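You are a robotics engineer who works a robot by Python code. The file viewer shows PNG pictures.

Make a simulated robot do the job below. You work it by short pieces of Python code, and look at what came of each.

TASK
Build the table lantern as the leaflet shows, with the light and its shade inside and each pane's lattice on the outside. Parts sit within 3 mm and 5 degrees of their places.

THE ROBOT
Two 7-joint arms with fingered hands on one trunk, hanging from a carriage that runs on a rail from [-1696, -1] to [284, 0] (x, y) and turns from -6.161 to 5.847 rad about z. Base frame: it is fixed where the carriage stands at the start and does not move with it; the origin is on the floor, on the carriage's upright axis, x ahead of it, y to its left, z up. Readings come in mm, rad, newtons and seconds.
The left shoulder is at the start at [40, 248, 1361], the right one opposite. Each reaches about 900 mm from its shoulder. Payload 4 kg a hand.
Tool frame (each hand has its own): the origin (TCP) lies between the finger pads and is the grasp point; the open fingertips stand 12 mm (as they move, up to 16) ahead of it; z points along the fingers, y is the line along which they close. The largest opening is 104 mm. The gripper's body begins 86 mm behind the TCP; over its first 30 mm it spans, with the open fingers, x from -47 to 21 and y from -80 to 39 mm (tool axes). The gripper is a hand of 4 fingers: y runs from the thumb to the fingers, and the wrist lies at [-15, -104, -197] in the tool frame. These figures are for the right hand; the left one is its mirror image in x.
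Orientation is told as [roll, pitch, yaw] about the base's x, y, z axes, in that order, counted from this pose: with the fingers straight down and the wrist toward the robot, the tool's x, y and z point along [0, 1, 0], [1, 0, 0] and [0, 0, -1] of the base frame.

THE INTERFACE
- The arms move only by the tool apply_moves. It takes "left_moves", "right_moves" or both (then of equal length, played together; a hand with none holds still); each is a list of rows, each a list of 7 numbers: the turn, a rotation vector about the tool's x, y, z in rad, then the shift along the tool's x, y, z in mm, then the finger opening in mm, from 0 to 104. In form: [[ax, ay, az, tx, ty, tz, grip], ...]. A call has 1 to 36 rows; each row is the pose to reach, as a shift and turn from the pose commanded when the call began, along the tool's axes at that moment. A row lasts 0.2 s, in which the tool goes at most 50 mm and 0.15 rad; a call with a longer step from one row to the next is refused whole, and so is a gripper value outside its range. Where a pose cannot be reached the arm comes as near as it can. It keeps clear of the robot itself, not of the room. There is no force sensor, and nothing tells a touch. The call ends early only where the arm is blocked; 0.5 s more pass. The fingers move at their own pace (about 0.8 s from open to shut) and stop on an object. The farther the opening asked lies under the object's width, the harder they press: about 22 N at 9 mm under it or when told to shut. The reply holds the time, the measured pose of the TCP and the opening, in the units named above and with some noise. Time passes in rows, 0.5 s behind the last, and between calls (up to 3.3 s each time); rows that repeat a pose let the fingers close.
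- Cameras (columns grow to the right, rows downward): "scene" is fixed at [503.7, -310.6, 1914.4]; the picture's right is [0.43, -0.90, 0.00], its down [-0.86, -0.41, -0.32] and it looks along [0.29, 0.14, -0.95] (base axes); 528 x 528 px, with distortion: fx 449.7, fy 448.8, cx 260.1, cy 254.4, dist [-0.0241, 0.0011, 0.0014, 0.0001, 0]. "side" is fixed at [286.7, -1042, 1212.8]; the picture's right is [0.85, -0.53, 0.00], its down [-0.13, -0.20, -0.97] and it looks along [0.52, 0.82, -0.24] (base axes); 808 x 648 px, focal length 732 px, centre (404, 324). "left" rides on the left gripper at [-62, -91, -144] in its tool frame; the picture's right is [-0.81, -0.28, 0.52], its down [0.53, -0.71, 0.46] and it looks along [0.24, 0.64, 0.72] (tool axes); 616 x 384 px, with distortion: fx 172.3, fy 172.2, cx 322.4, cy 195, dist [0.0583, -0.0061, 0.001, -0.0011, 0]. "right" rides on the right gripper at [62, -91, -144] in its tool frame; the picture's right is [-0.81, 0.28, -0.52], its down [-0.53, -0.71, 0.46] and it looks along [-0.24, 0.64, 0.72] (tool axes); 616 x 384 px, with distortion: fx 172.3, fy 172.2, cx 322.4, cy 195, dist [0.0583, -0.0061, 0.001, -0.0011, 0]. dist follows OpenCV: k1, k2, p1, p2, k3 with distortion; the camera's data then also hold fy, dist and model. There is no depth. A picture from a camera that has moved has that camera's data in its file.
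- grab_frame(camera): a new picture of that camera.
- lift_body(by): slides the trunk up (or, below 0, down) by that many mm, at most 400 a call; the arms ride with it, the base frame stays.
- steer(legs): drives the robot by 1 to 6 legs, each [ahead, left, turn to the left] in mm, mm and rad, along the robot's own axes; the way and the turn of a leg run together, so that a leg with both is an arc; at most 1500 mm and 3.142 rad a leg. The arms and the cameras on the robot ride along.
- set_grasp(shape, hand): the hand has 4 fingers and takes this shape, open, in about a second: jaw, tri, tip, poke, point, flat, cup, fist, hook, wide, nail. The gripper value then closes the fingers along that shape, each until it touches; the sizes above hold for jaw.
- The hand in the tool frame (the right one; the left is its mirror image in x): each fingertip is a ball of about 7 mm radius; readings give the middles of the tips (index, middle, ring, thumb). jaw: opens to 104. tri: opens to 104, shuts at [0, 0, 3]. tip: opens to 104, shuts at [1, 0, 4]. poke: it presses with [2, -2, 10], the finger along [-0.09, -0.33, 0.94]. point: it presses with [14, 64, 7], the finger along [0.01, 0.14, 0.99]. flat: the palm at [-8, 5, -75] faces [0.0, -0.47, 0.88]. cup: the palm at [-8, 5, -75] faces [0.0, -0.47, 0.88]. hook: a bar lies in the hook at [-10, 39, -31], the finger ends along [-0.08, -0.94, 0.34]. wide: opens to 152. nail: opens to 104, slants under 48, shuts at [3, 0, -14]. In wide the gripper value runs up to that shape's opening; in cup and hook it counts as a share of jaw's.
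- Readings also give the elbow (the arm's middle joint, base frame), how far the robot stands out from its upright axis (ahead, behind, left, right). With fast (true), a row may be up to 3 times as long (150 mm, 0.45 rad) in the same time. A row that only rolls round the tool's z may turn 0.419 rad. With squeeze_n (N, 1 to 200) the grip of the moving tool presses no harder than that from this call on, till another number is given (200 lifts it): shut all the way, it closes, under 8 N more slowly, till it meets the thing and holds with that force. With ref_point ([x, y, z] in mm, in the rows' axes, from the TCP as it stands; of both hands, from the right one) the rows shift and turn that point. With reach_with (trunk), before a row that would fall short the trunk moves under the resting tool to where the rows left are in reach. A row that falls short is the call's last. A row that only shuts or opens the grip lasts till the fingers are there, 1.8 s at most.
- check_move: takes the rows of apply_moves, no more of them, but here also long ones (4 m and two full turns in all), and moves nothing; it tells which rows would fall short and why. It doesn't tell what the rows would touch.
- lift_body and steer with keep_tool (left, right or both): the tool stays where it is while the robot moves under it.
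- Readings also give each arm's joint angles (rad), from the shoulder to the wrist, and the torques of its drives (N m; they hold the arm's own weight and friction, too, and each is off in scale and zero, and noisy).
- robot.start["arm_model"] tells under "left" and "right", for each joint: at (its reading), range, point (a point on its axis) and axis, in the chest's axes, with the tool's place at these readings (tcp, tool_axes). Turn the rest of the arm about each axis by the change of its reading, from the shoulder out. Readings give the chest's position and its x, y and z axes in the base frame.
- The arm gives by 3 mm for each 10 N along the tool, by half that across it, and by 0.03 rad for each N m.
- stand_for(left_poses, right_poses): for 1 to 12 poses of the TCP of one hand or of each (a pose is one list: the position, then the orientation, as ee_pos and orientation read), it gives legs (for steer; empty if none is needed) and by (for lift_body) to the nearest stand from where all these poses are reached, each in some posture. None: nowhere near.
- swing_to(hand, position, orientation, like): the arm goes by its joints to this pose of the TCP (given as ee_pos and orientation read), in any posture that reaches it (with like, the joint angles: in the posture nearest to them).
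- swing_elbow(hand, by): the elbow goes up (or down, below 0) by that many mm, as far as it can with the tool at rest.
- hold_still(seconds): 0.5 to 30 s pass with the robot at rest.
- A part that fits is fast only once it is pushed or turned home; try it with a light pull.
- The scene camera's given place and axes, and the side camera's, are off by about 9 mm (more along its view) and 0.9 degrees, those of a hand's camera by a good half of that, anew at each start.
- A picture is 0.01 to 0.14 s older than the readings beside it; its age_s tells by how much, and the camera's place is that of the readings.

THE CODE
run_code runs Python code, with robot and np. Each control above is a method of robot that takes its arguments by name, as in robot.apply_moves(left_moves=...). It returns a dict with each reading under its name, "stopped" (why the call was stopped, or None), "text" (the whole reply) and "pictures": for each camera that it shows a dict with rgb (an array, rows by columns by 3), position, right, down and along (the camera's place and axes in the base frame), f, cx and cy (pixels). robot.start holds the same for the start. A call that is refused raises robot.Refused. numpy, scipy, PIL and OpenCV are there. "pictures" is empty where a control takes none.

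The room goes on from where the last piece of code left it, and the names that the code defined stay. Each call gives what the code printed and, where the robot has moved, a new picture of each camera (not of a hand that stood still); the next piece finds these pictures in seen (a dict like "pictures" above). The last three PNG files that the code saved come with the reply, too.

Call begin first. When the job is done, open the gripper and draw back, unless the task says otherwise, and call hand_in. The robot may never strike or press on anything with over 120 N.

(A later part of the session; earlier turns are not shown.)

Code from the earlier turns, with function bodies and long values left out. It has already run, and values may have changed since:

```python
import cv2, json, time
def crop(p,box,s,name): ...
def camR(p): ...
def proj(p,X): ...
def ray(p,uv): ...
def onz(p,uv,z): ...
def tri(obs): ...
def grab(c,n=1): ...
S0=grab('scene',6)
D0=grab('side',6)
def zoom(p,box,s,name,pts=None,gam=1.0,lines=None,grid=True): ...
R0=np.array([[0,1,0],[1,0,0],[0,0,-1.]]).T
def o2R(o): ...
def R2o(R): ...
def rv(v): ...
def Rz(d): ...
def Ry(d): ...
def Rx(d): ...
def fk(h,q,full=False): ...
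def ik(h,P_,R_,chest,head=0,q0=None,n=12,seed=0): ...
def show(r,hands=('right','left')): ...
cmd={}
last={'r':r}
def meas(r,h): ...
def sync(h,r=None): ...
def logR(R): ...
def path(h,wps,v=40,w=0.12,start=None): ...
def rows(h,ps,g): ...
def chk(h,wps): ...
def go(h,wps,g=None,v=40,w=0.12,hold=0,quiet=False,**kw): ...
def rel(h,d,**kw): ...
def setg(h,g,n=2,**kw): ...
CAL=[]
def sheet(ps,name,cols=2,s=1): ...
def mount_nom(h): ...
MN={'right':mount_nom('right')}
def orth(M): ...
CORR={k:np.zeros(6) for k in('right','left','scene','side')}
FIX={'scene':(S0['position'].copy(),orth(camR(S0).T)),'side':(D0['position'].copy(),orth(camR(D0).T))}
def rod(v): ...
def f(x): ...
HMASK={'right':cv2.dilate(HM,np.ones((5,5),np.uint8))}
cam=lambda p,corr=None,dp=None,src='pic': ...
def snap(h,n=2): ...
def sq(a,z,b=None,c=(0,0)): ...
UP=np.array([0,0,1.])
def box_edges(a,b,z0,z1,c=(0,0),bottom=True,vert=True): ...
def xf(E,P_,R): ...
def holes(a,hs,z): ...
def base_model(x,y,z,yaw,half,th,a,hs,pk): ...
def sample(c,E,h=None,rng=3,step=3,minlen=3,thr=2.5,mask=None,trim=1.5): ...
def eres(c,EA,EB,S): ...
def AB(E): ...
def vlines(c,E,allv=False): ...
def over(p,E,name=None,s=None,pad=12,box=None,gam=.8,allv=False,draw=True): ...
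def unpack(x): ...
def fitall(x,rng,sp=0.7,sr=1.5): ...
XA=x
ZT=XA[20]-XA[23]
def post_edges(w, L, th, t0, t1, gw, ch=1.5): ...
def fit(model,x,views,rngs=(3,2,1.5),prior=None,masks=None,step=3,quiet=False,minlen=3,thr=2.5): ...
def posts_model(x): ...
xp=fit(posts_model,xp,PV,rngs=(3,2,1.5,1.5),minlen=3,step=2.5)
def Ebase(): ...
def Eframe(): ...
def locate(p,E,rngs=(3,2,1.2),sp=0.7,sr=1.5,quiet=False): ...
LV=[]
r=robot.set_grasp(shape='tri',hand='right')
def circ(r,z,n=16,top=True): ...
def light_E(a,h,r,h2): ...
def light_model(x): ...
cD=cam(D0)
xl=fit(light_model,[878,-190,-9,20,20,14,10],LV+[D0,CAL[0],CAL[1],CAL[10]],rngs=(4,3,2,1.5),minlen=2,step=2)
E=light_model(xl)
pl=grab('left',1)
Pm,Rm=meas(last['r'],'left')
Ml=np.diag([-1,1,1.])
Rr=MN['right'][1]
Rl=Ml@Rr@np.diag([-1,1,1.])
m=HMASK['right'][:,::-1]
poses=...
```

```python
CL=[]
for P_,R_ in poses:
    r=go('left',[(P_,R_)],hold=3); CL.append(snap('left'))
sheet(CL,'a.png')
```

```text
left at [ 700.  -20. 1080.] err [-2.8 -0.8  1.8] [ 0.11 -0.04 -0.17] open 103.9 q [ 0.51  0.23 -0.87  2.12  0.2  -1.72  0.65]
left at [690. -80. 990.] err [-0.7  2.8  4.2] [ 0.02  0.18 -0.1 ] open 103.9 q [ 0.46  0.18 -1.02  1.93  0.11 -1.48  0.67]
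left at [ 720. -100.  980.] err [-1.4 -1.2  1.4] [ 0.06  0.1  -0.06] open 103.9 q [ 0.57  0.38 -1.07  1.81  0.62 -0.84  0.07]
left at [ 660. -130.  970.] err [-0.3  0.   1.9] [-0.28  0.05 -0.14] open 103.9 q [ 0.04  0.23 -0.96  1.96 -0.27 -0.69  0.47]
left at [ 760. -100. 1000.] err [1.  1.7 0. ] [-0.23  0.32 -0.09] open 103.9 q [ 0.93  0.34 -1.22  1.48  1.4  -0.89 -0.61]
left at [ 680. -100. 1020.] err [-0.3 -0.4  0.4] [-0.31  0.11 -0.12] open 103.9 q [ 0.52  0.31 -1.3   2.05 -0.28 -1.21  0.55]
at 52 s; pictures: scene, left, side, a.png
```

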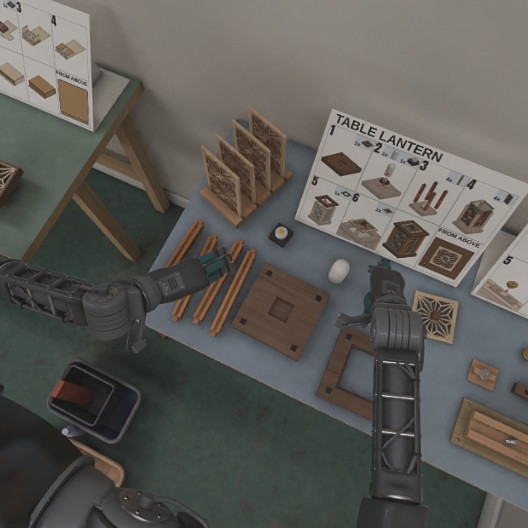

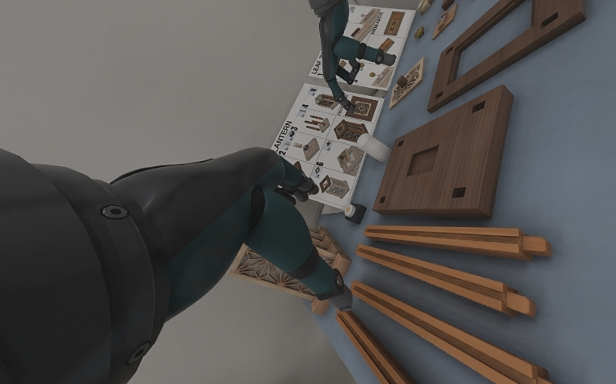

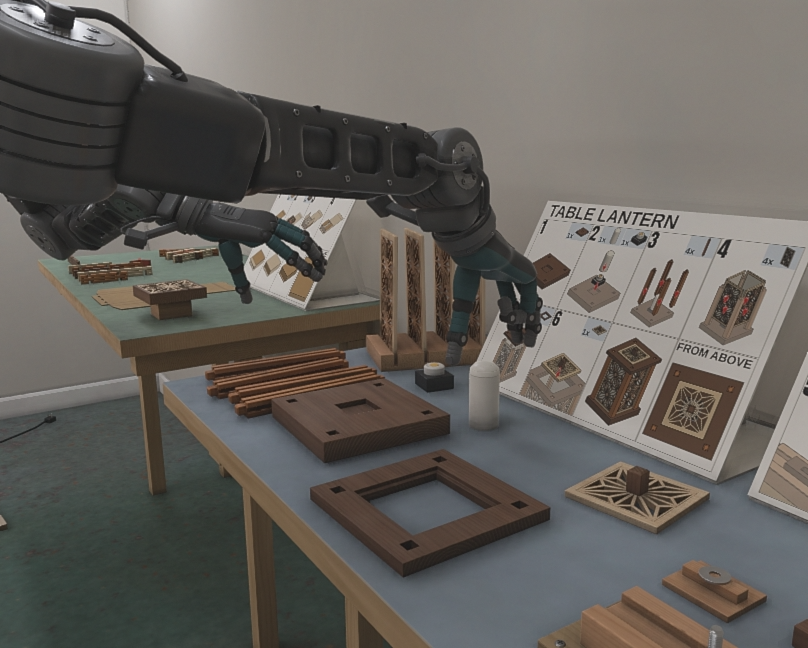

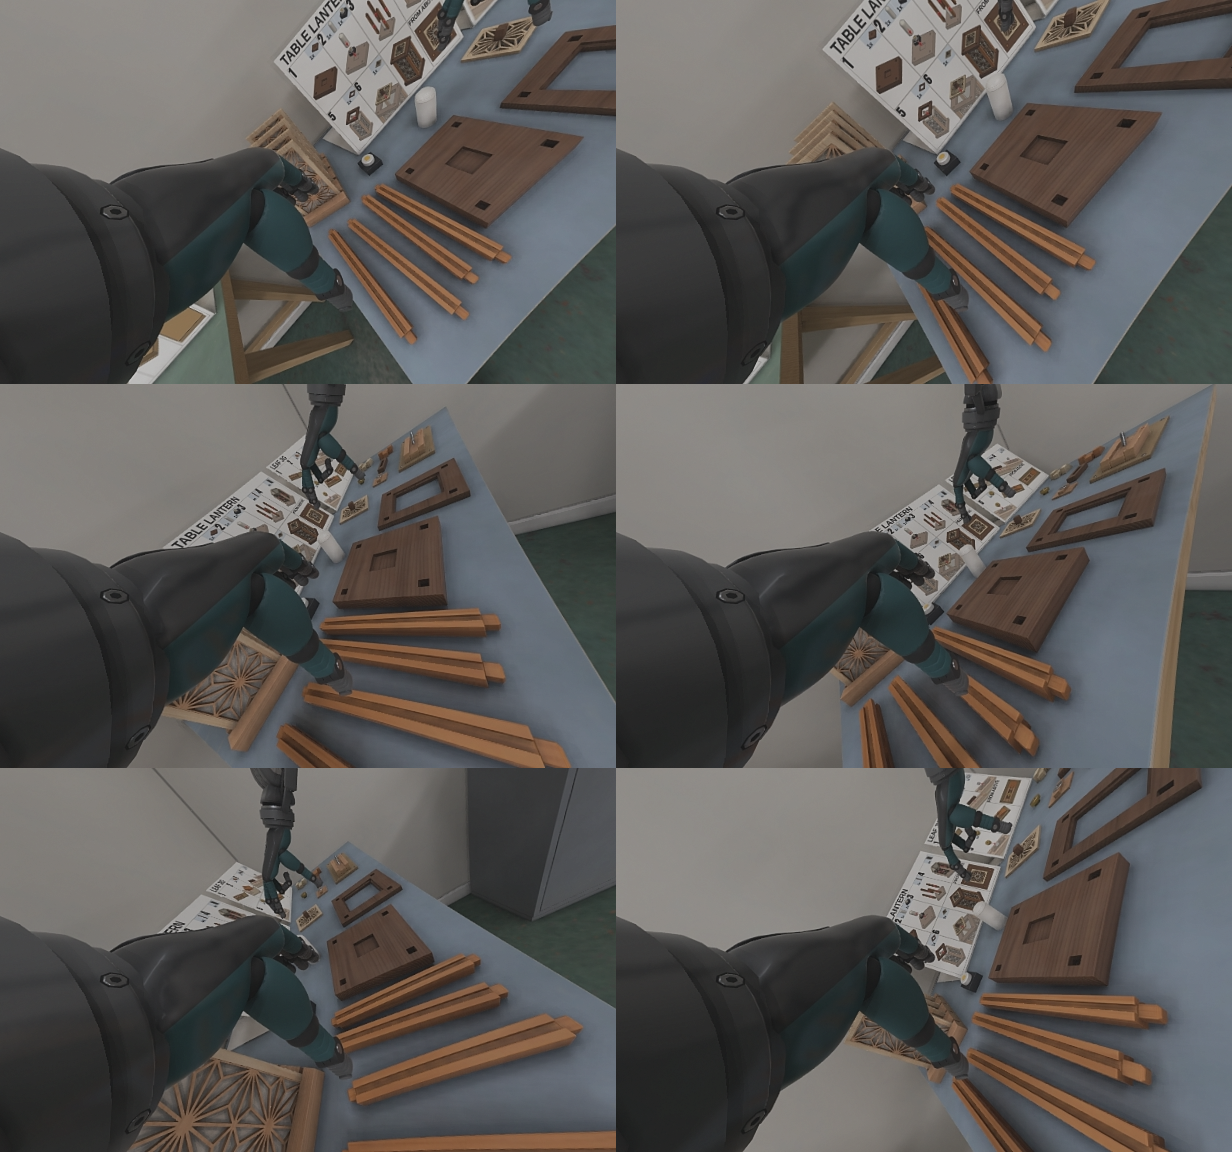

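```python
def mprior(p): return np.r_[(p['meas'][0]-p['pic'][0])/2,logR(p['meas'][1]@p['pic'][1].T)*500]
def rob(r,k=0.4): r=r/k; return np.sign(r)*np.sqrt(np.log1p(r*r))
def bundle(model,m,views,rngs,free=('right','left','scene','side'),wt=0.7,mp=50,step=3,iters=4):
    m=np.array(m,float); m0=m.copy(); nm=len(m); C={k:CORR[k].copy() for k in CORR}; 
    DP=[p.get('dp',mprior(p)).copy() if p['h'] not in FIX else None for p in views]
    ci={k:nm+6*i for i,k in enumerate(free)}; n=nm+6*len(free); di=[]
    for d in DP:
        di.append(n if d is not None else None); n+=6*(d is not None)
    for rng in rngs:
        E=model(m); Ss=[sample(cam(p,C[p['h']],d),E,p['h'],rng=rng,step=step,mask=p.get('mask')) for p,d in zip(views,DP)]
        for it in range(iters):
            H=np.zeros((n,n)); g=np.zeros(n); EA,EB=AB(model(m)); dE=[AB(model(m+1e-3*e)) for e in np.eye(nm)]; meds=[]
            for p,d,S,j in zip(views,DP,Ss,di):
                h=p['h']; c=cam(p,C[h],d); r=eres(c,EA,EB,S)
                if not len(r): meds.append(0); continue
                cols=list(range(nm)); J=[(eres(c,a,b,S)-r)/1e-3 for a,b in dE]
                if h in ci: cols+=list(range(ci[h],ci[h]+6)); J+=[(eres(cam(p,C[h]+1e-3*e,d),EA,EB,S)-r)/1e-3 for e in np.eye(6)]
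                if j is not None: cols+=list(range(j,j+6)); J+=[(eres(cam(p,C[h],d+1e-3*e),EA,EB,S)-r)/1e-3 for e in np.eye(6)]
                J=np.array(J).T; k=max(.35,rng/5); w=wt**2/(k*k+r*r)
                H[np.ix_(cols,cols)]+=J.T@(J*w[:,None]); g[cols]+=J.T@(r*w); meds.append(np.median(np.abs(r)))
                if j is not None:
                    pw=1/np.array([.5]*3+[1.3]*3)**2; H[range(j,j+6),range(j,j+6)]+=pw; g[j:j+6]+=pw*(d-mprior(p))
            for h,j in ci.items():
                pw=1/np.array([7,7,7,10,10,10] if h in FIX else [3,3,3,6,6,6.])**2; H[range(j,j+6),range(j,j+6)]+=pw; g[j:j+6]+=pw*C[h]
            H[range(nm),range(nm)]+=1/np.array(mp)**2; g[:nm]+=(m-m0)/np.array(mp)**2; H+=1e-9*np.eye(n)
            s=-np.linalg.solve(H,g); m+=s[:nm]
            for h,j in ci.items(): C[h]+=s[j:j+6]
            for d,j in zip(DP,di):
                if j is not None: d+=s[j:j+6]
    CORR.update(C)
    for p,d in zip(views,DP):
        if d is not None: p['dp']=d
    print('med',np.array(meds)); return m,np.sqrt(np.diag(np.linalg.inv(H)))[:nm]
def two(m): return base_model(*m[:9])+base_model(m[9],m[10],m[2]-m[5]+m[11],m[12],m[13],m[11],m[14],m[15],m[16])
CORR['scene']=np.array([-1,-2.5,-6.5,-6.8,1.9,1.7])
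m=XA[18:35].copy()
m_,sd=bundle(two,m,CL,(7,5,3,2),free=('left',),mp=.01); print(CORR['left'])
ALL=CAL+LV+CL+[S0,D0]
m,sd=bundle(two,m,ALL,(3,2,1.5)); print(m,sd,CORR)
def world(m):
    global ZT
    ZT=m[2]-m[5]; return two(m)+posts_model(m[17:35])+light_model(m[35:42])
t=time.time(); mw,sd=bundle(world,np.r_[m,xp,xl],ALL,(2,1.5,1.2),iters=3); print(time.time()-t); print(mw[:17],'\n',mw[17:29].reshape(4,3),mw[29:35],mw[35:],CORR)
E=world(mw); print(np.array([p['dp']-mprior(p) for p in ALL[:-2]]).std(0))
over(CL[5],posts_model(mw[17:35])+two(mw),'a.png'); over(CL[4],posts_model(mw[17:35]),'b.png'); over(CAL[7],posts_model(mw[17:35]),'c.png')
```

```text
med [0.14 0.13 0.14 0.16 0.13 0.18]
[ 1.99  4.05  0.2   4.19  8.5  -7.6 ]
med [0.15 0.1  0.1  0.11 0.1  0.12 0.17 0.16 0.14 0.15 0.15 0.16 0.12 0.1  0.2  0.1  0.1  0.11 0.13 0.09 0.16 0.23 0.17]
[ 706.29 -269.58  888.42   -2.48   84.87   26.1    64.05    6.38   22.86  656.   -499.56   12.59    1.67   84.99   63.93    6.27   52.35] [0.22 0.23 0.47 0.05 0.09 0.06 0.07 0.02 0.03 0.3  0.33 0.05 0.06 0.1  0.08 0.04 0.06] {'right': array([ -1.3 ,   0.4 ,   3.63, -13.06,  -5.75,   1.7 ]), 'left': array([ 1.67,  3.95,  0.51,  4.04,  8.16, -5.87]), 'scene': array([  4.83,  -5.79, -12.18,  -9.89,  -3.3 ,   3.69]), 'side': array([-0.24, -4.49,  0.74,  0.94,  3.26,  9.27])}
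med [0.13 0.13 0.16 0.15 0.15 0.27 0.21 0.16 0.21 0.12 0.21 0.24 0.11 0.15 0.18 0.09 0.1  0.26 0.24 0.1  0.1  0.19 0.17]
30.033881902694702
[ 706.18 -269.49  888.23   -2.5    84.83   27.19   64.04    6.38   22.85  655.96 -499.59   13.03    1.66   84.94   63.96    6.29   52.36] 
 [[ 714.73   10.17   -4.26]
 [ 694.08  -51.46    2.87]
 [ 709.52 -106.52   -1.6 ]
 [ 701.16 -149.81    1.38]] [ 10.84 206.35   5.96  12.41  12.3    3.48] [ 878.24 -191.02  -10.04   21.85   20.23   15.15   10.72] {'right': array([ -1.69,   0.52,   3.92, -13.16,  -7.33,   2.86]), 'left': array([ 1.11,  4.6 ,  0.59,  2.66,  7.98, -3.55]), 'scene': array([ -0.24,  -8.29, -12.31,  -4.77,  -3.69,   3.46]), 'side': array([ 0.07, -5.96, -1.82,  3.7 ,  1.92, 10.41])}
[0.45 0.41 0.65 1.43 0.79 1.06]
at 52 s; pictures: a.png, b.png, c.png
```

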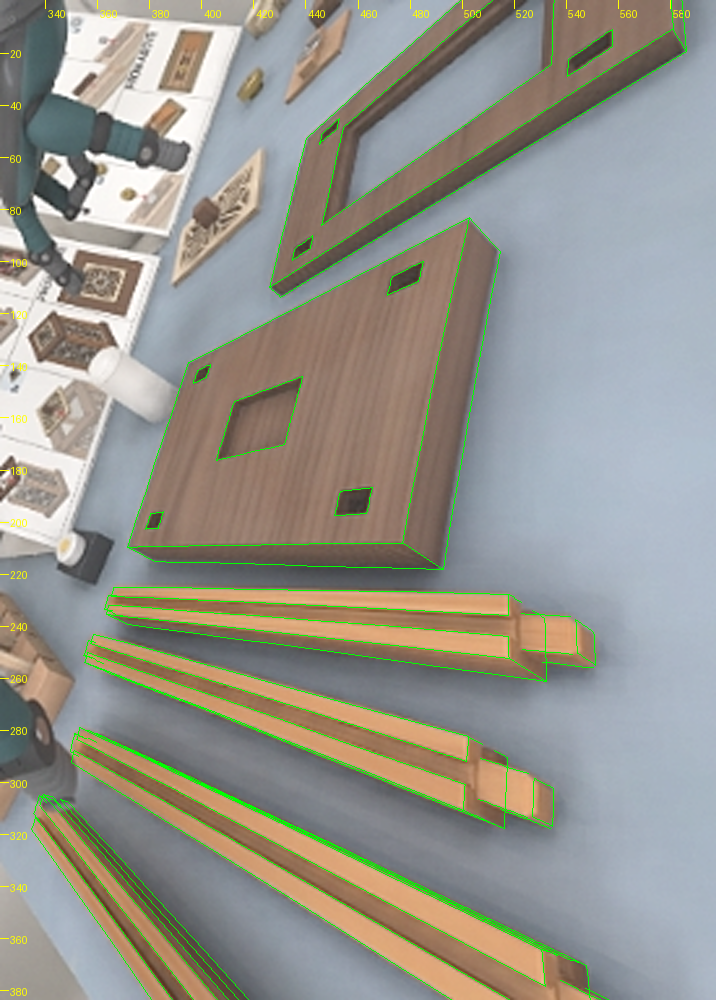

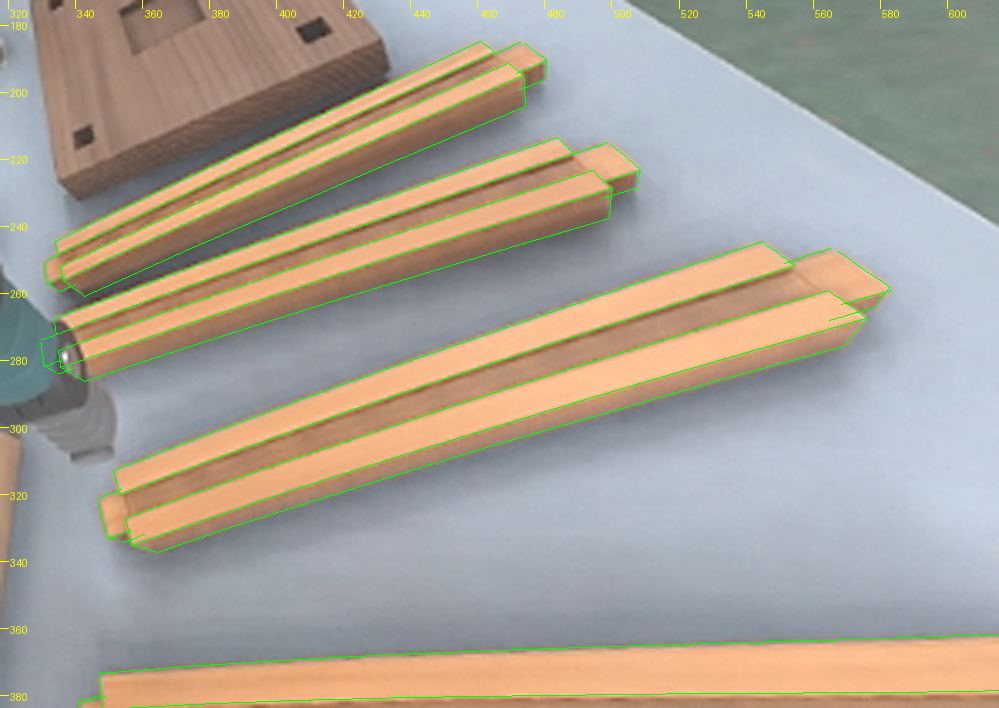

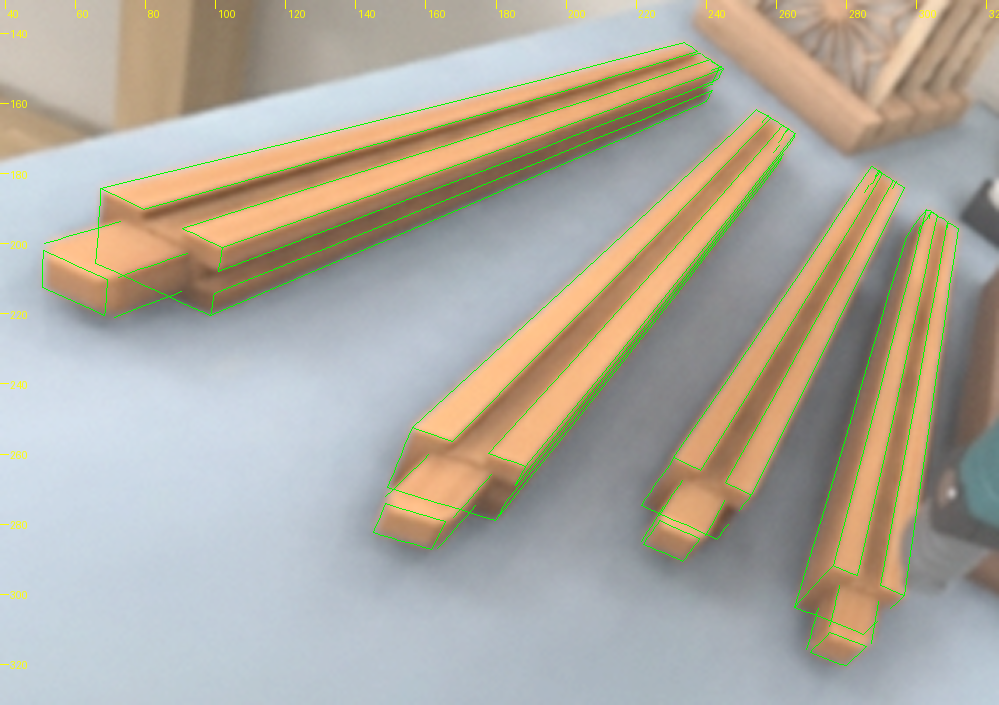

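```python
BASE=mw[:4].copy(); BD=mw[4:9].copy(); BD[1]=26.8; ZT=BASE[2]-26.8
FR=np.r_[mw[9:11],mw[2]-mw[5]+mw[11],mw[12]]; FD=np.r_[mw[13],12.5,mw[14:17]]
POSTS=mw[17:29].reshape(4,3).copy(); LI=mw[35:38].copy()
RB=Rz(BASE[3]); PB=BASE[:3].copy()
go('left',[((650,-20,1030),Rz(-40)@Ry(-15)@R0)])
Rg=Rz(LI[2])@R0
r=go('right',[((800,-300,1020),Rz(0)@R0),((LI[0],LI[1],960),Rg)],g=62); print(r['right_fingertips'])
r=go('right',[((LI[0],LI[1],915),Rg)],v=20,hold=2); print(r['right_fingertips'])
p=snap('right',2); locate(p,Ebase())
El=xf(light_E(22,20,15,10.5),np.array([LI[0],LI[1],ZT]),Rz(LI[2]))
over(p,El,'a.png',pad=40)
```

```text
left at [ 650.  -20. 1030.] err [ 1.4  0.3 -0.7] [-0.23 -0.19 -0.06] open 103.9 q [ 0.43  0.62 -1.07  2.3   0.19 -1.1   0.64]
right at [ 878.24 -191.02  960.  ] err [-1.44  2.52 -0.6 ] [0.12 0.04 0.18] open 61.6 q [ 0.56  0.48 -0.71  1.59  0.24 -1.29  0.84]
[[9.8, 38.3, 3.7], [-8.6, 38.4, 4.5], [-25.2, -7.5, -54.7], [-0.6, -39.1, 2.9]]
right at [ 878.24 -191.02  915.  ] err [ 0.36  2.62 -0.7 ] [ 0.16 -0.09  0.24] open 61.6 q [ 0.53  0.45 -0.73  1.5   0.2  -1.18  0.85]
[[9.8, 38.3, 3.7], [-8.6, 38.4, 4.5], [-25.2, -7.5, -54.7], [-0.6, -39.1, 2.9]]
true-cmd [ 0.58  3.55 -0.51] [ 4.06 -1.83  2.93] meas-cmd [ 0.98  3.06 -0.59] n 76 med 0.15
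at 56 s; pictures: scene, right, left, side, a.png
```

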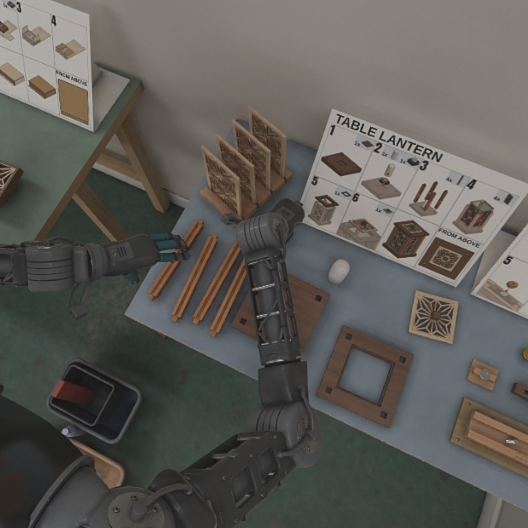

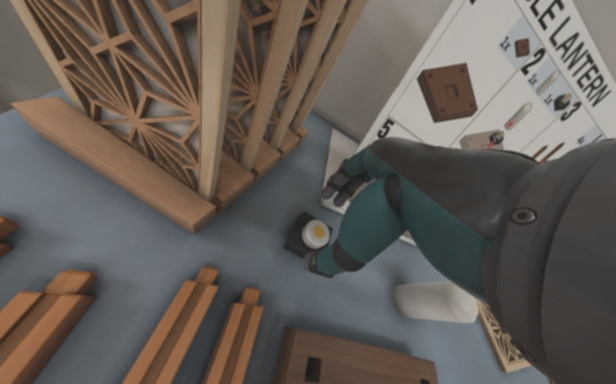

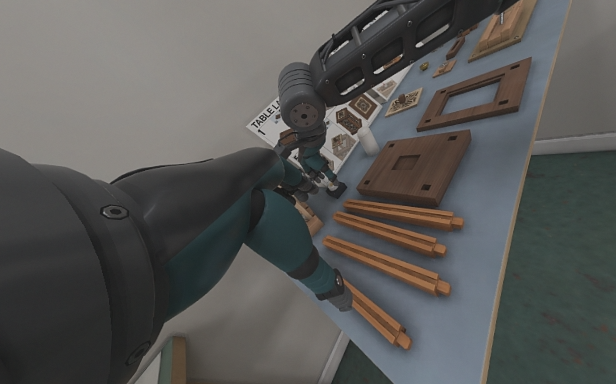

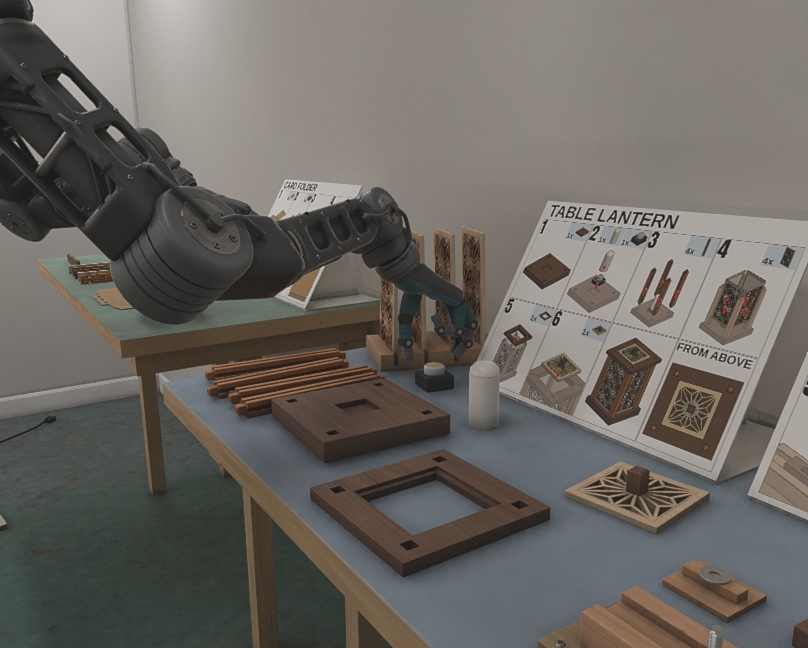

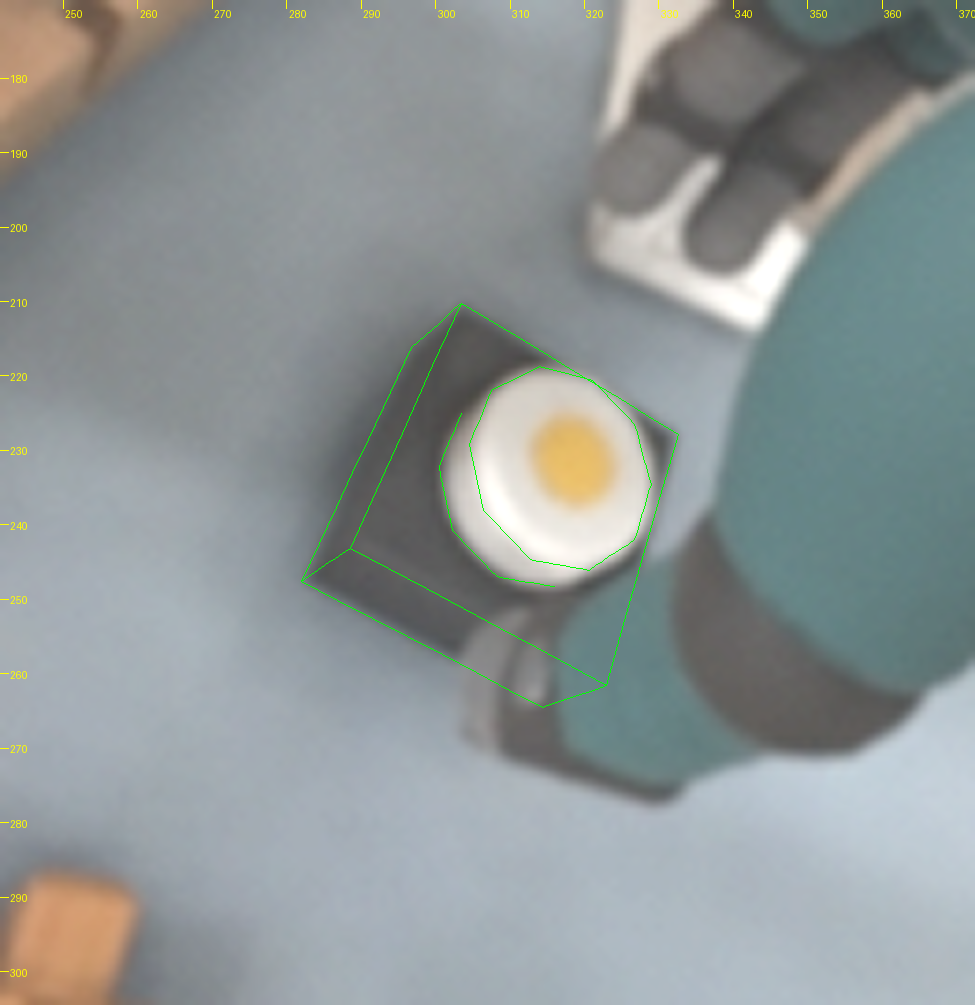

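```python
def err(h): return meas(last['r'],h)[0]-cmd[h][0]
r=go('right',[((LI[0]-0.5,LI[1]-3,880),Rg)],v=10,hold=2)
p=snap('right',1); locate(p,Ebase()+posts_model(mw[17:35]))
r=setg('right',20,n=5,squeeze_n=12); print(r['right_fingertips'])
r=rel('right',[0,0,30],v=8); print(r['right_fingertips'])
d=snap('side',1); zoom(d,(380,290,500,400),8,'a.png')
```

```text
right at [ 877.74 -194.02  880.  ] err [-0.64  1.82  1.7 ] [ 0.1  -0.08  0.24] open 61.6 q [ 0.51  0.44 -0.75  1.43  0.17 -1.1   0.88]
true-cmd [-1.3   3.12  0.73] [ 4.   -2.37  4.11] meas-cmd [-0.45  2.44  0.91] n 141 med 0.24
right at [ 877.74 -194.02  880.  ] err [-0.74  1.92  1.7 ] [ 0.1  -0.08  0.24] open 38.1 q [ 0.51  0.44 -0.75  1.43  0.17 -1.1   0.88]
[[7.4, 25.6, 4.3], [-9.2, 24.8, 4.0], [-24.9, -5.4, -64.7], [-0.1, -27.9, 2.6]]
right at [ 877.74 -194.02  910.  ] err [0.46 1.12 0.6 ] [ 0.16 -0.09  0.24] open 37.9 q [ 0.52  0.46 -0.73  1.49  0.2  -1.17  0.86]
[[7.4, 25.6, 4.3], [-9.6, 26.3, 4.4], [-24.9, -5.4, -64.7], [-0.1, -27.9, 2.6]]
at 61 s; pictures: scene, right, side, a.png
```

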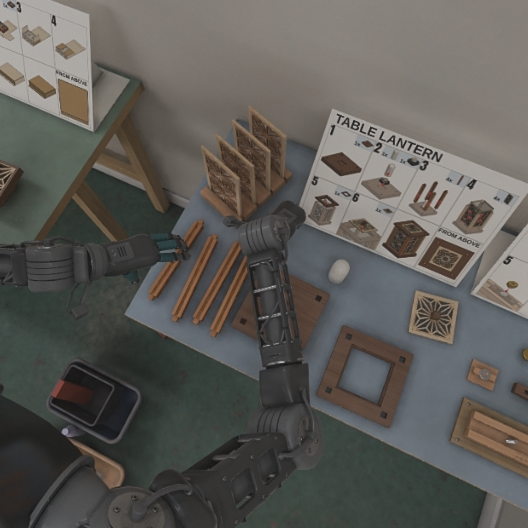

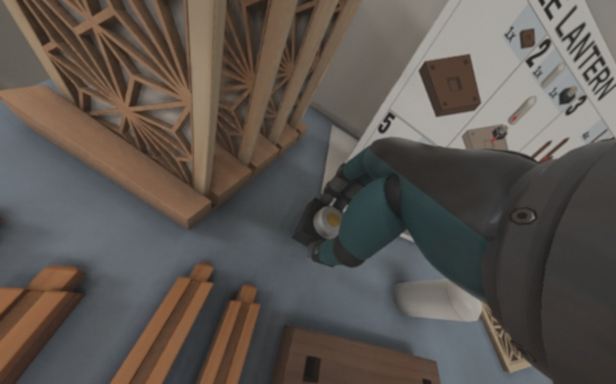

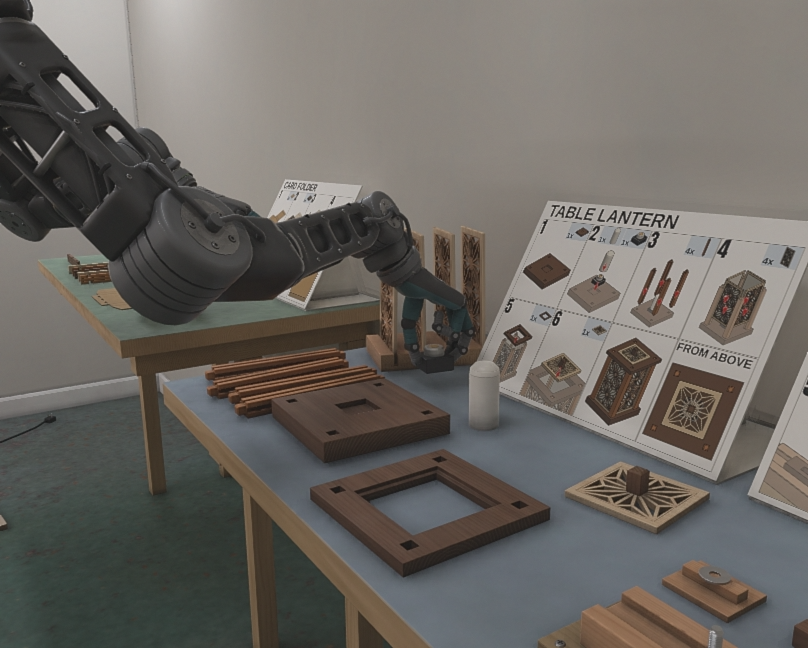

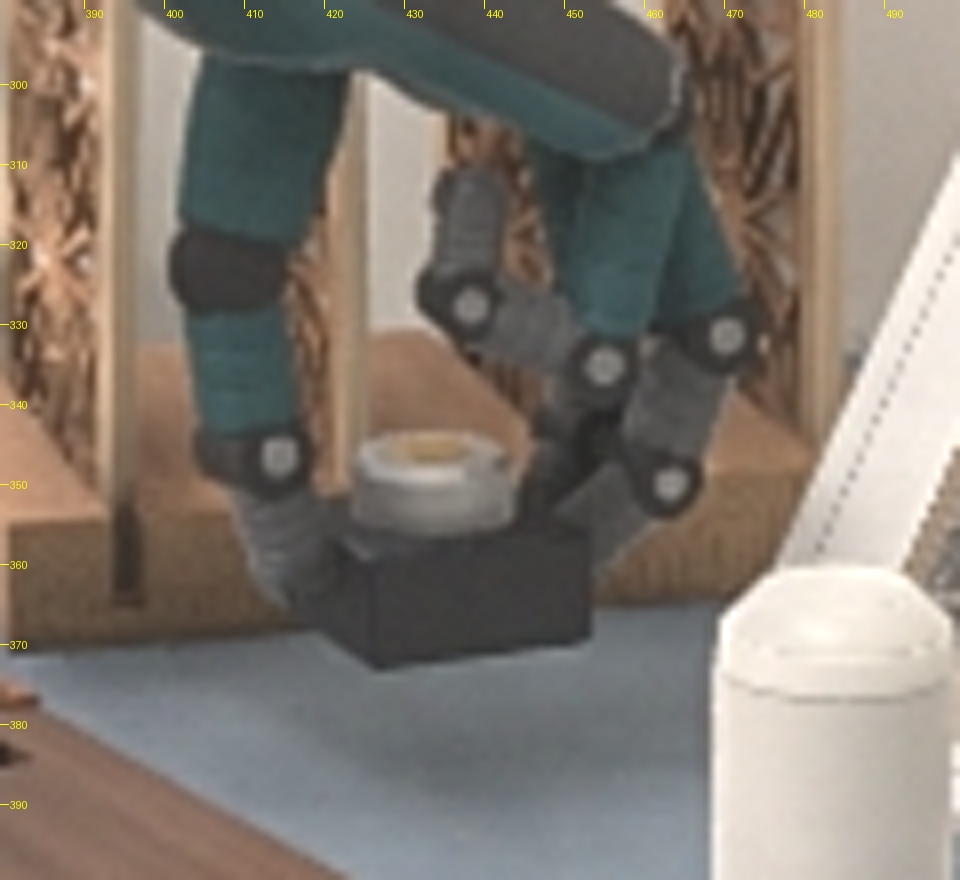

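```python
Rp=RB@R0
go('right',[((860,-200,940),Rg),((PB[0],PB[1],940),Rp)])
go('left',[((690,-110,975),Rz(-45)@Ry(-22)@R0)],hold=1)
go('right',[((PB[0],PB[1],PB[2]+19.5+10),Rp)],v=10,hold=2)
def views3(E=None,cams=('right','left','side'),n=2):
    V=[]
    for h in cams:
        p=snap(h,n)
        if h not in FIX: locate(p,E or Ebase())
        V.append(p)
    return V
def pose_model(E0,P0,R0_): return lambda x: xf(E0,P0+x[:3],rod(np.radians(x[3:6]))@R0_)
V=views3()
LE=light_E(22,20,15.1,10.5)
pm=pose_model(LE,PB+[0,0,10],RB)
x=fit(pm,np.zeros(6),V,rngs=(3,2,1.5),minlen=2,step=1.5,thr=1.5)
sheet([over(p,pm(x)+Ebase()[-4:],s=9) for p in V],'a.png')
```

```text
right at [ 706.18 -269.49  940.  ] err [-1.78  3.69  1.  ] [ 0.    0.   -0.19] open 37.2 q [ 0.05  0.99 -0.57  2.16  0.3  -1.13  0.96]
left at [ 690. -110.  975.] err [1.  0.  3.2] [-0.11  0.11  0.02] open 103.9 q [ 0.45  0.39 -1.16  1.95  0.07 -0.83  0.61]
right at [ 706.18 -269.49  917.73] err [-1.78  2.89  0.87] [ 0.07  0.23 -0.02] open 37.7 q [ 0.04  0.96 -0.59  2.11  0.27 -1.09  0.96]
true-cmd [-1.67  3.34  0.37] [ 1.22  2.51 -0.81] meas-cmd [-1.25  3.42  0.19] n 207 med 0.16
true-cmd [0.96 1.1  3.73] [-3.86  2.44  0.26] meas-cmd [0.87 0.44 2.38] n 217 med 0.18
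fit [-2.11  2.06  1.17 -0.98  0.15 -0.44] sd [0.08 0.09 0.07 0.19 0.18 0.23] n [111, 100, 112] med 0.2
at 65 s; pictures: scene, right, left, side, a.png
```

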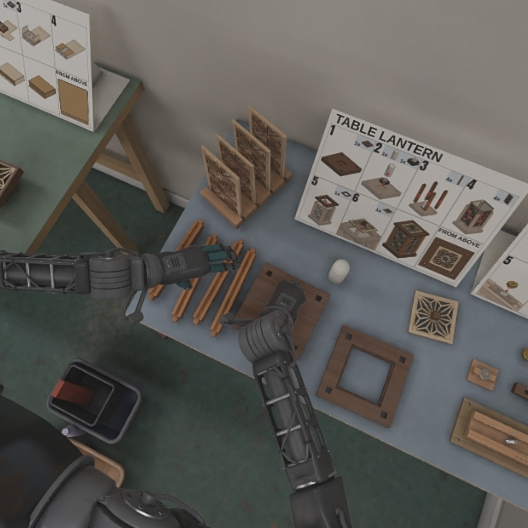

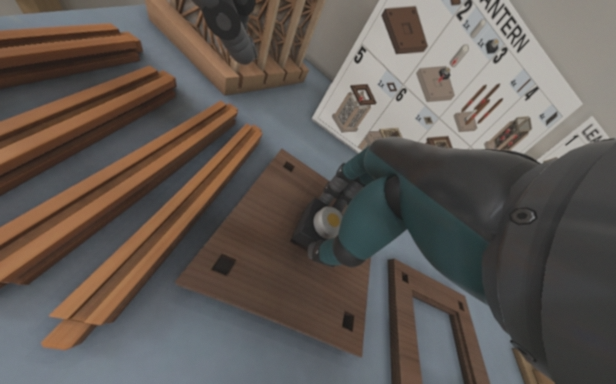

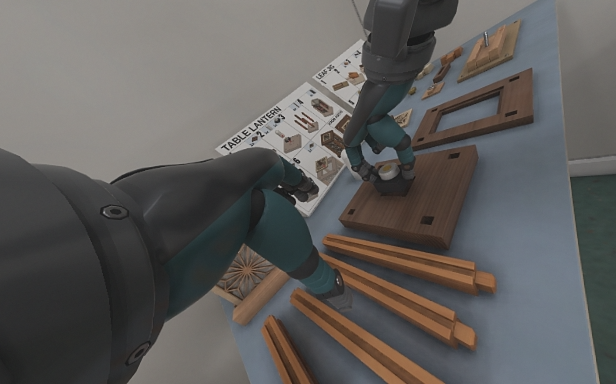

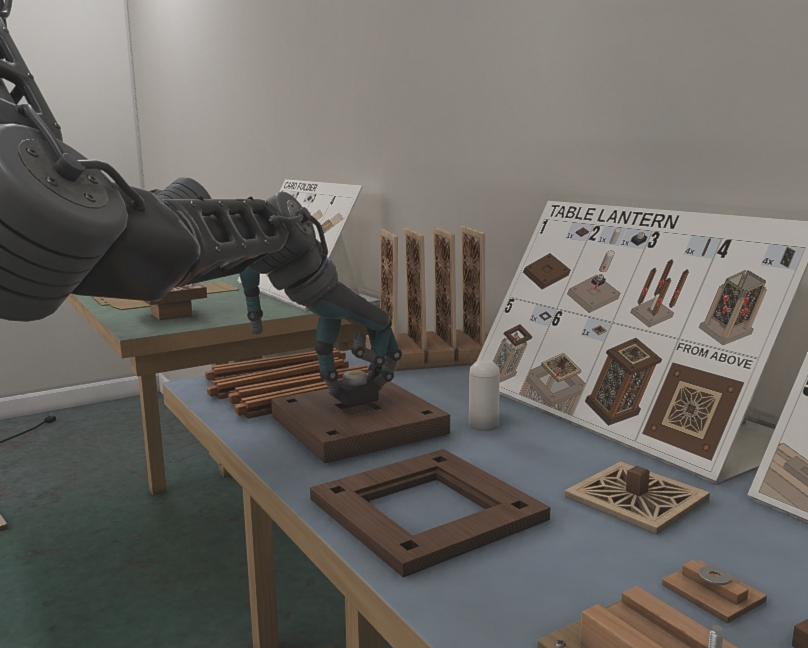

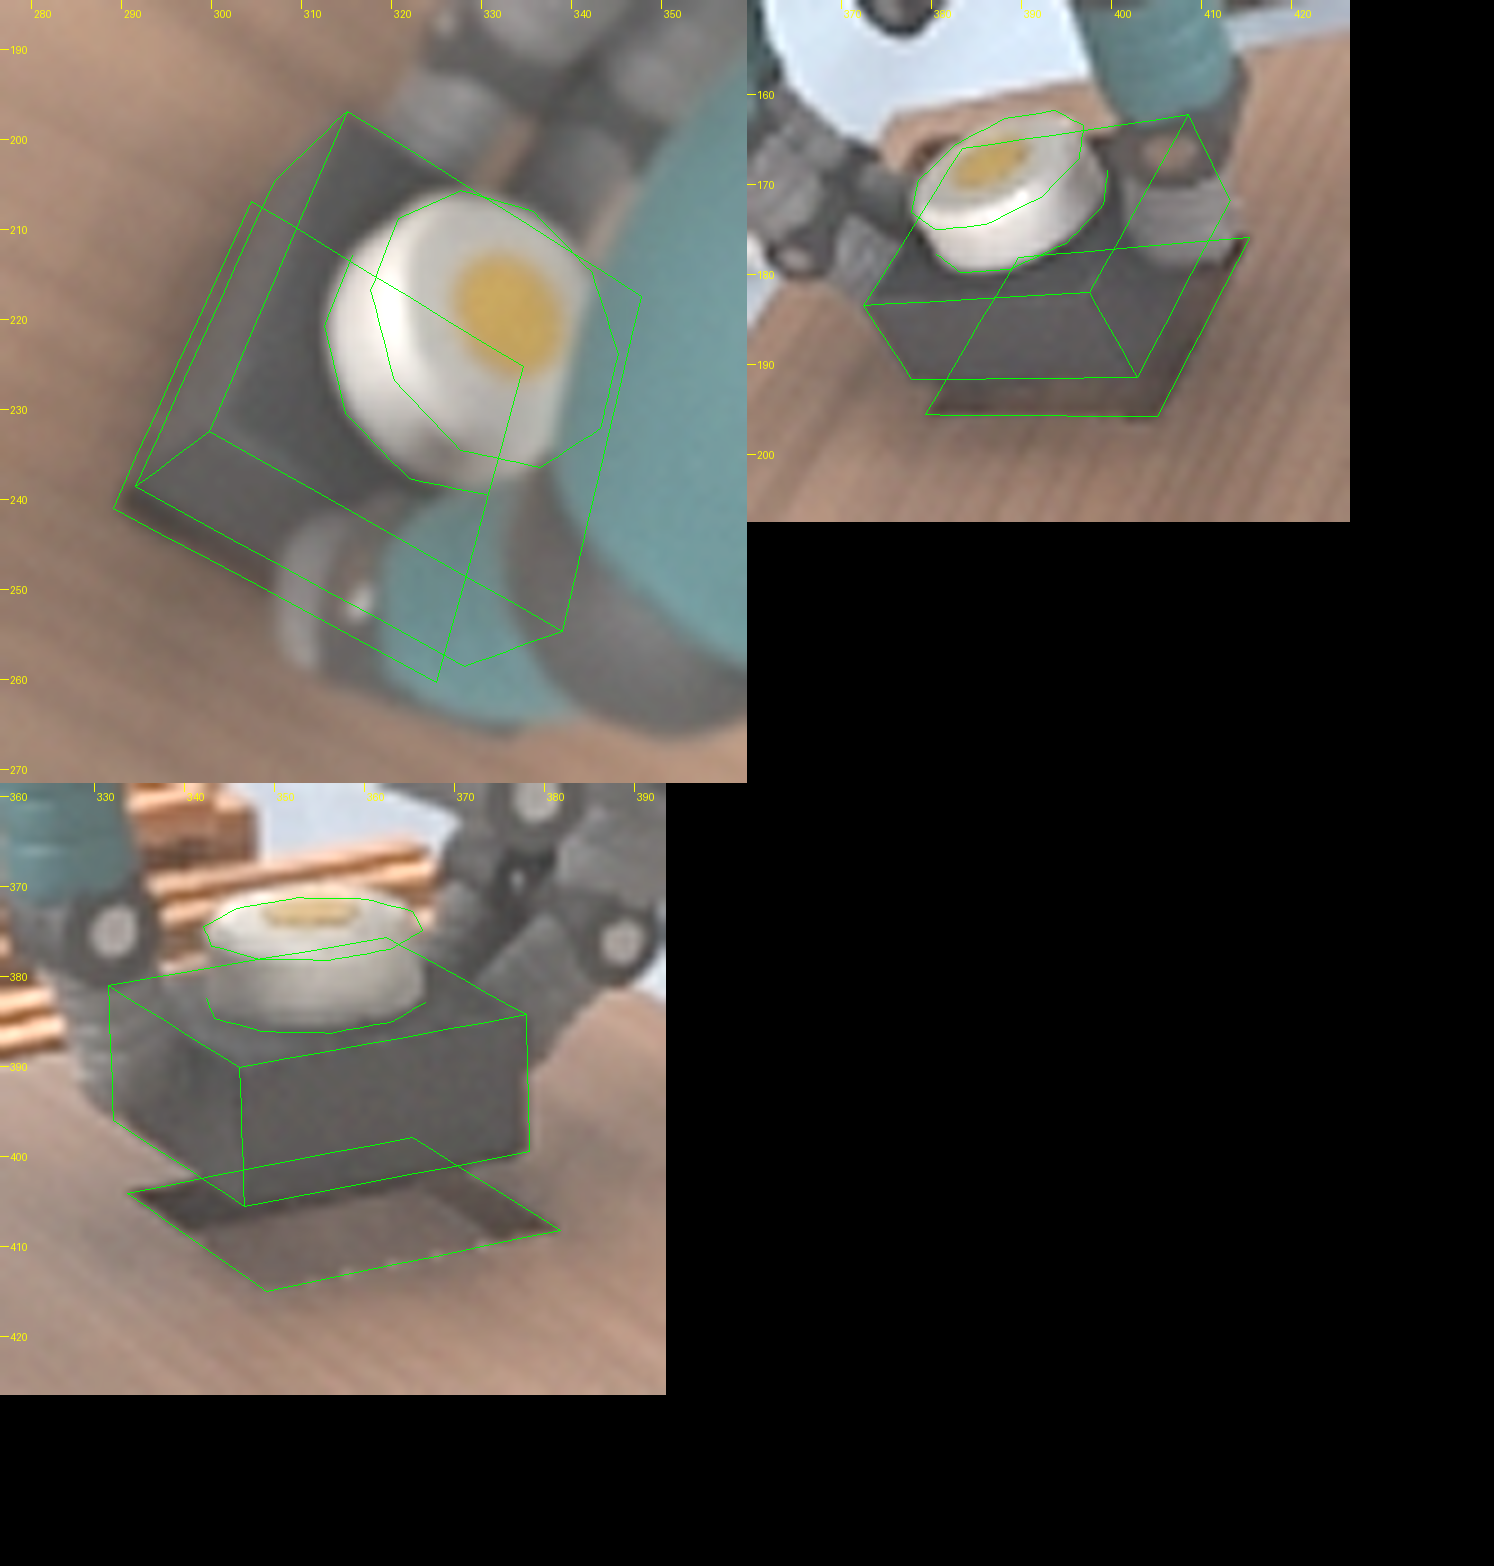

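```python
def correct(h,Pref,x,extra=(0,0,0),gain=1,rg=1,**kw):
    # object is at Pref+x[:3], turned by x[3:] (deg); bring it to Pref+extra
    Pc,Rc=cmd[h]; dR=rod(-np.radians(x[3:6])*rg); Po=Pref+x[:3]
    return go(h,[(Po+dR@(Pc-Po)-x[:3]*gain+np.array(extra,float),dR@Rc)],**kw)
correct('right',PB+[0,0,10],x,extra=(0,0,-7),v=4,hold=2)
V=views3(); pm=pose_model(LE,PB+[0,0,3],RB)
x=fit(pm,np.zeros(6),V,rngs=(2,1.5,1.2),minlen=2,step=1.5,thr=1.5)
sheet([over(p,pm(x)+Ebase()[-4:],s=9) for p in V],'a.png',cols=3)
```

```text
right at [ 708.26 -271.85  909.53] err [-0.26  1.95 -0.33] [-0.29  0.07 -0.06] open 37.7 q [ 0.04  0.97 -0.6   2.08  0.27 -1.04  0.96]
true-cmd [-0.17  2.58 -0.19] [-6.27  1.86 -0.5 ] meas-cmd [-0.22  2.29 -0.7 ] n 226 med 0.19
true-cmd [0.87 1.07 3.89] [-3.93  2.35  0.21] meas-cmd [0.87 0.44 2.49] n 221 med 0.17
fit [ 1.   -0.76 -0.29  0.44 -0.48 -0.69] sd [0.09 0.08 0.07 0.19 0.2  0.23] n [106, 90, 103] med 0.23
at 66 s; pictures: scene, right, side
```

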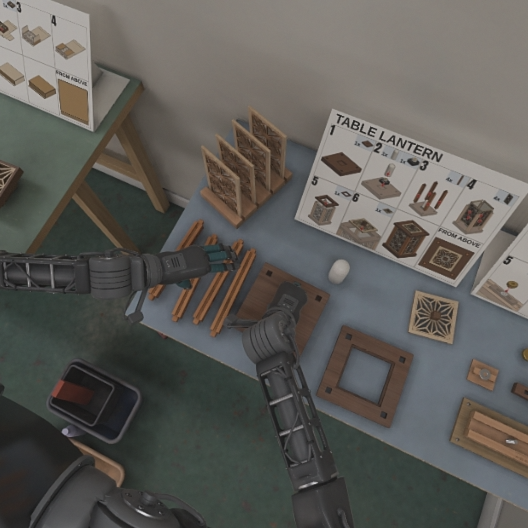

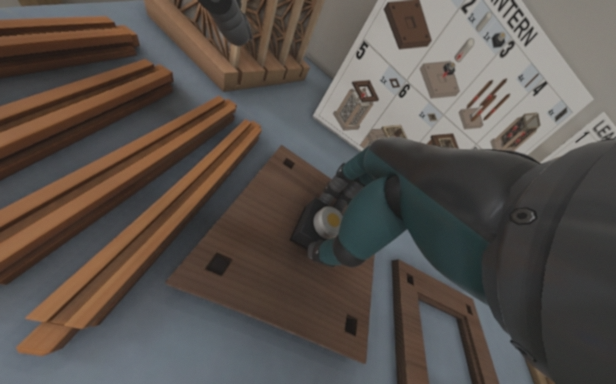

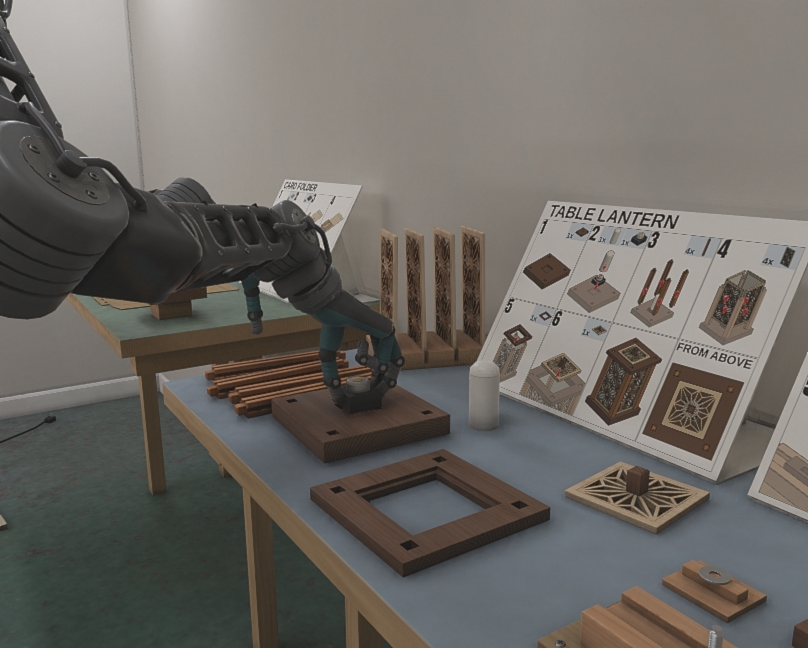

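```python
correct('right',PB+[0,0,3],x,extra=(0,0,-1.5),gain=.8,rg=.6,v=2,hold=2)
V=views3(n=1); pm=pose_model(LE,PB+[0,0,1.5],RB)
x=fit(pm,np.zeros(6),V,rngs=(2,1.5,1.2),minlen=2,step=1.5,thr=1.5)
if np.abs(x[:2]).max()<0.6:
    rel('right',[0,0,-5],v=1.5,hold=2)
    V=views3(n=1); pm=pose_model(LE,PB+[0,0,-3.5],RB)
    x=fit(pm,np.zeros(6),V,rngs=(2,1.5,1.2),minlen=2,step=1.5,thr=1.5)
NF=[0]
def fn(): NF[0]+=1; return f'v{NF[0]}.png'
sheet([over(p,pm(x)+Ebase()[-4:],s=8,draw=False) for p in V],fn(),cols=3)
```

```text
right at [ 707.56 -271.14  908.26] err [ 0.54  0.74 -0.36] [-0.09 -0.17  0.04] open 37.7 q [ 0.04  0.97 -0.6   2.08  0.28 -1.03  0.96]
true-cmd [ 0.24  1.89 -0.45] [-1.58 -2.91  1.81] meas-cmd [ 0.14  1.57 -0.2 ] n 216 med 0.16
true-cmd [0.97 1.22 3.77] [-3.79  2.51  0.03] meas-cmd [0.92 0.65 2.38] n 218 med 0.18
fit [0.41 1.94 0.01 3.93 0.16 1.03] sd [0.11 0.07 0.07 0.19 0.21 0.2 ] n [101, 89, 115] med 0.3
at 66 s; pictures: scene, side, v1.png
```

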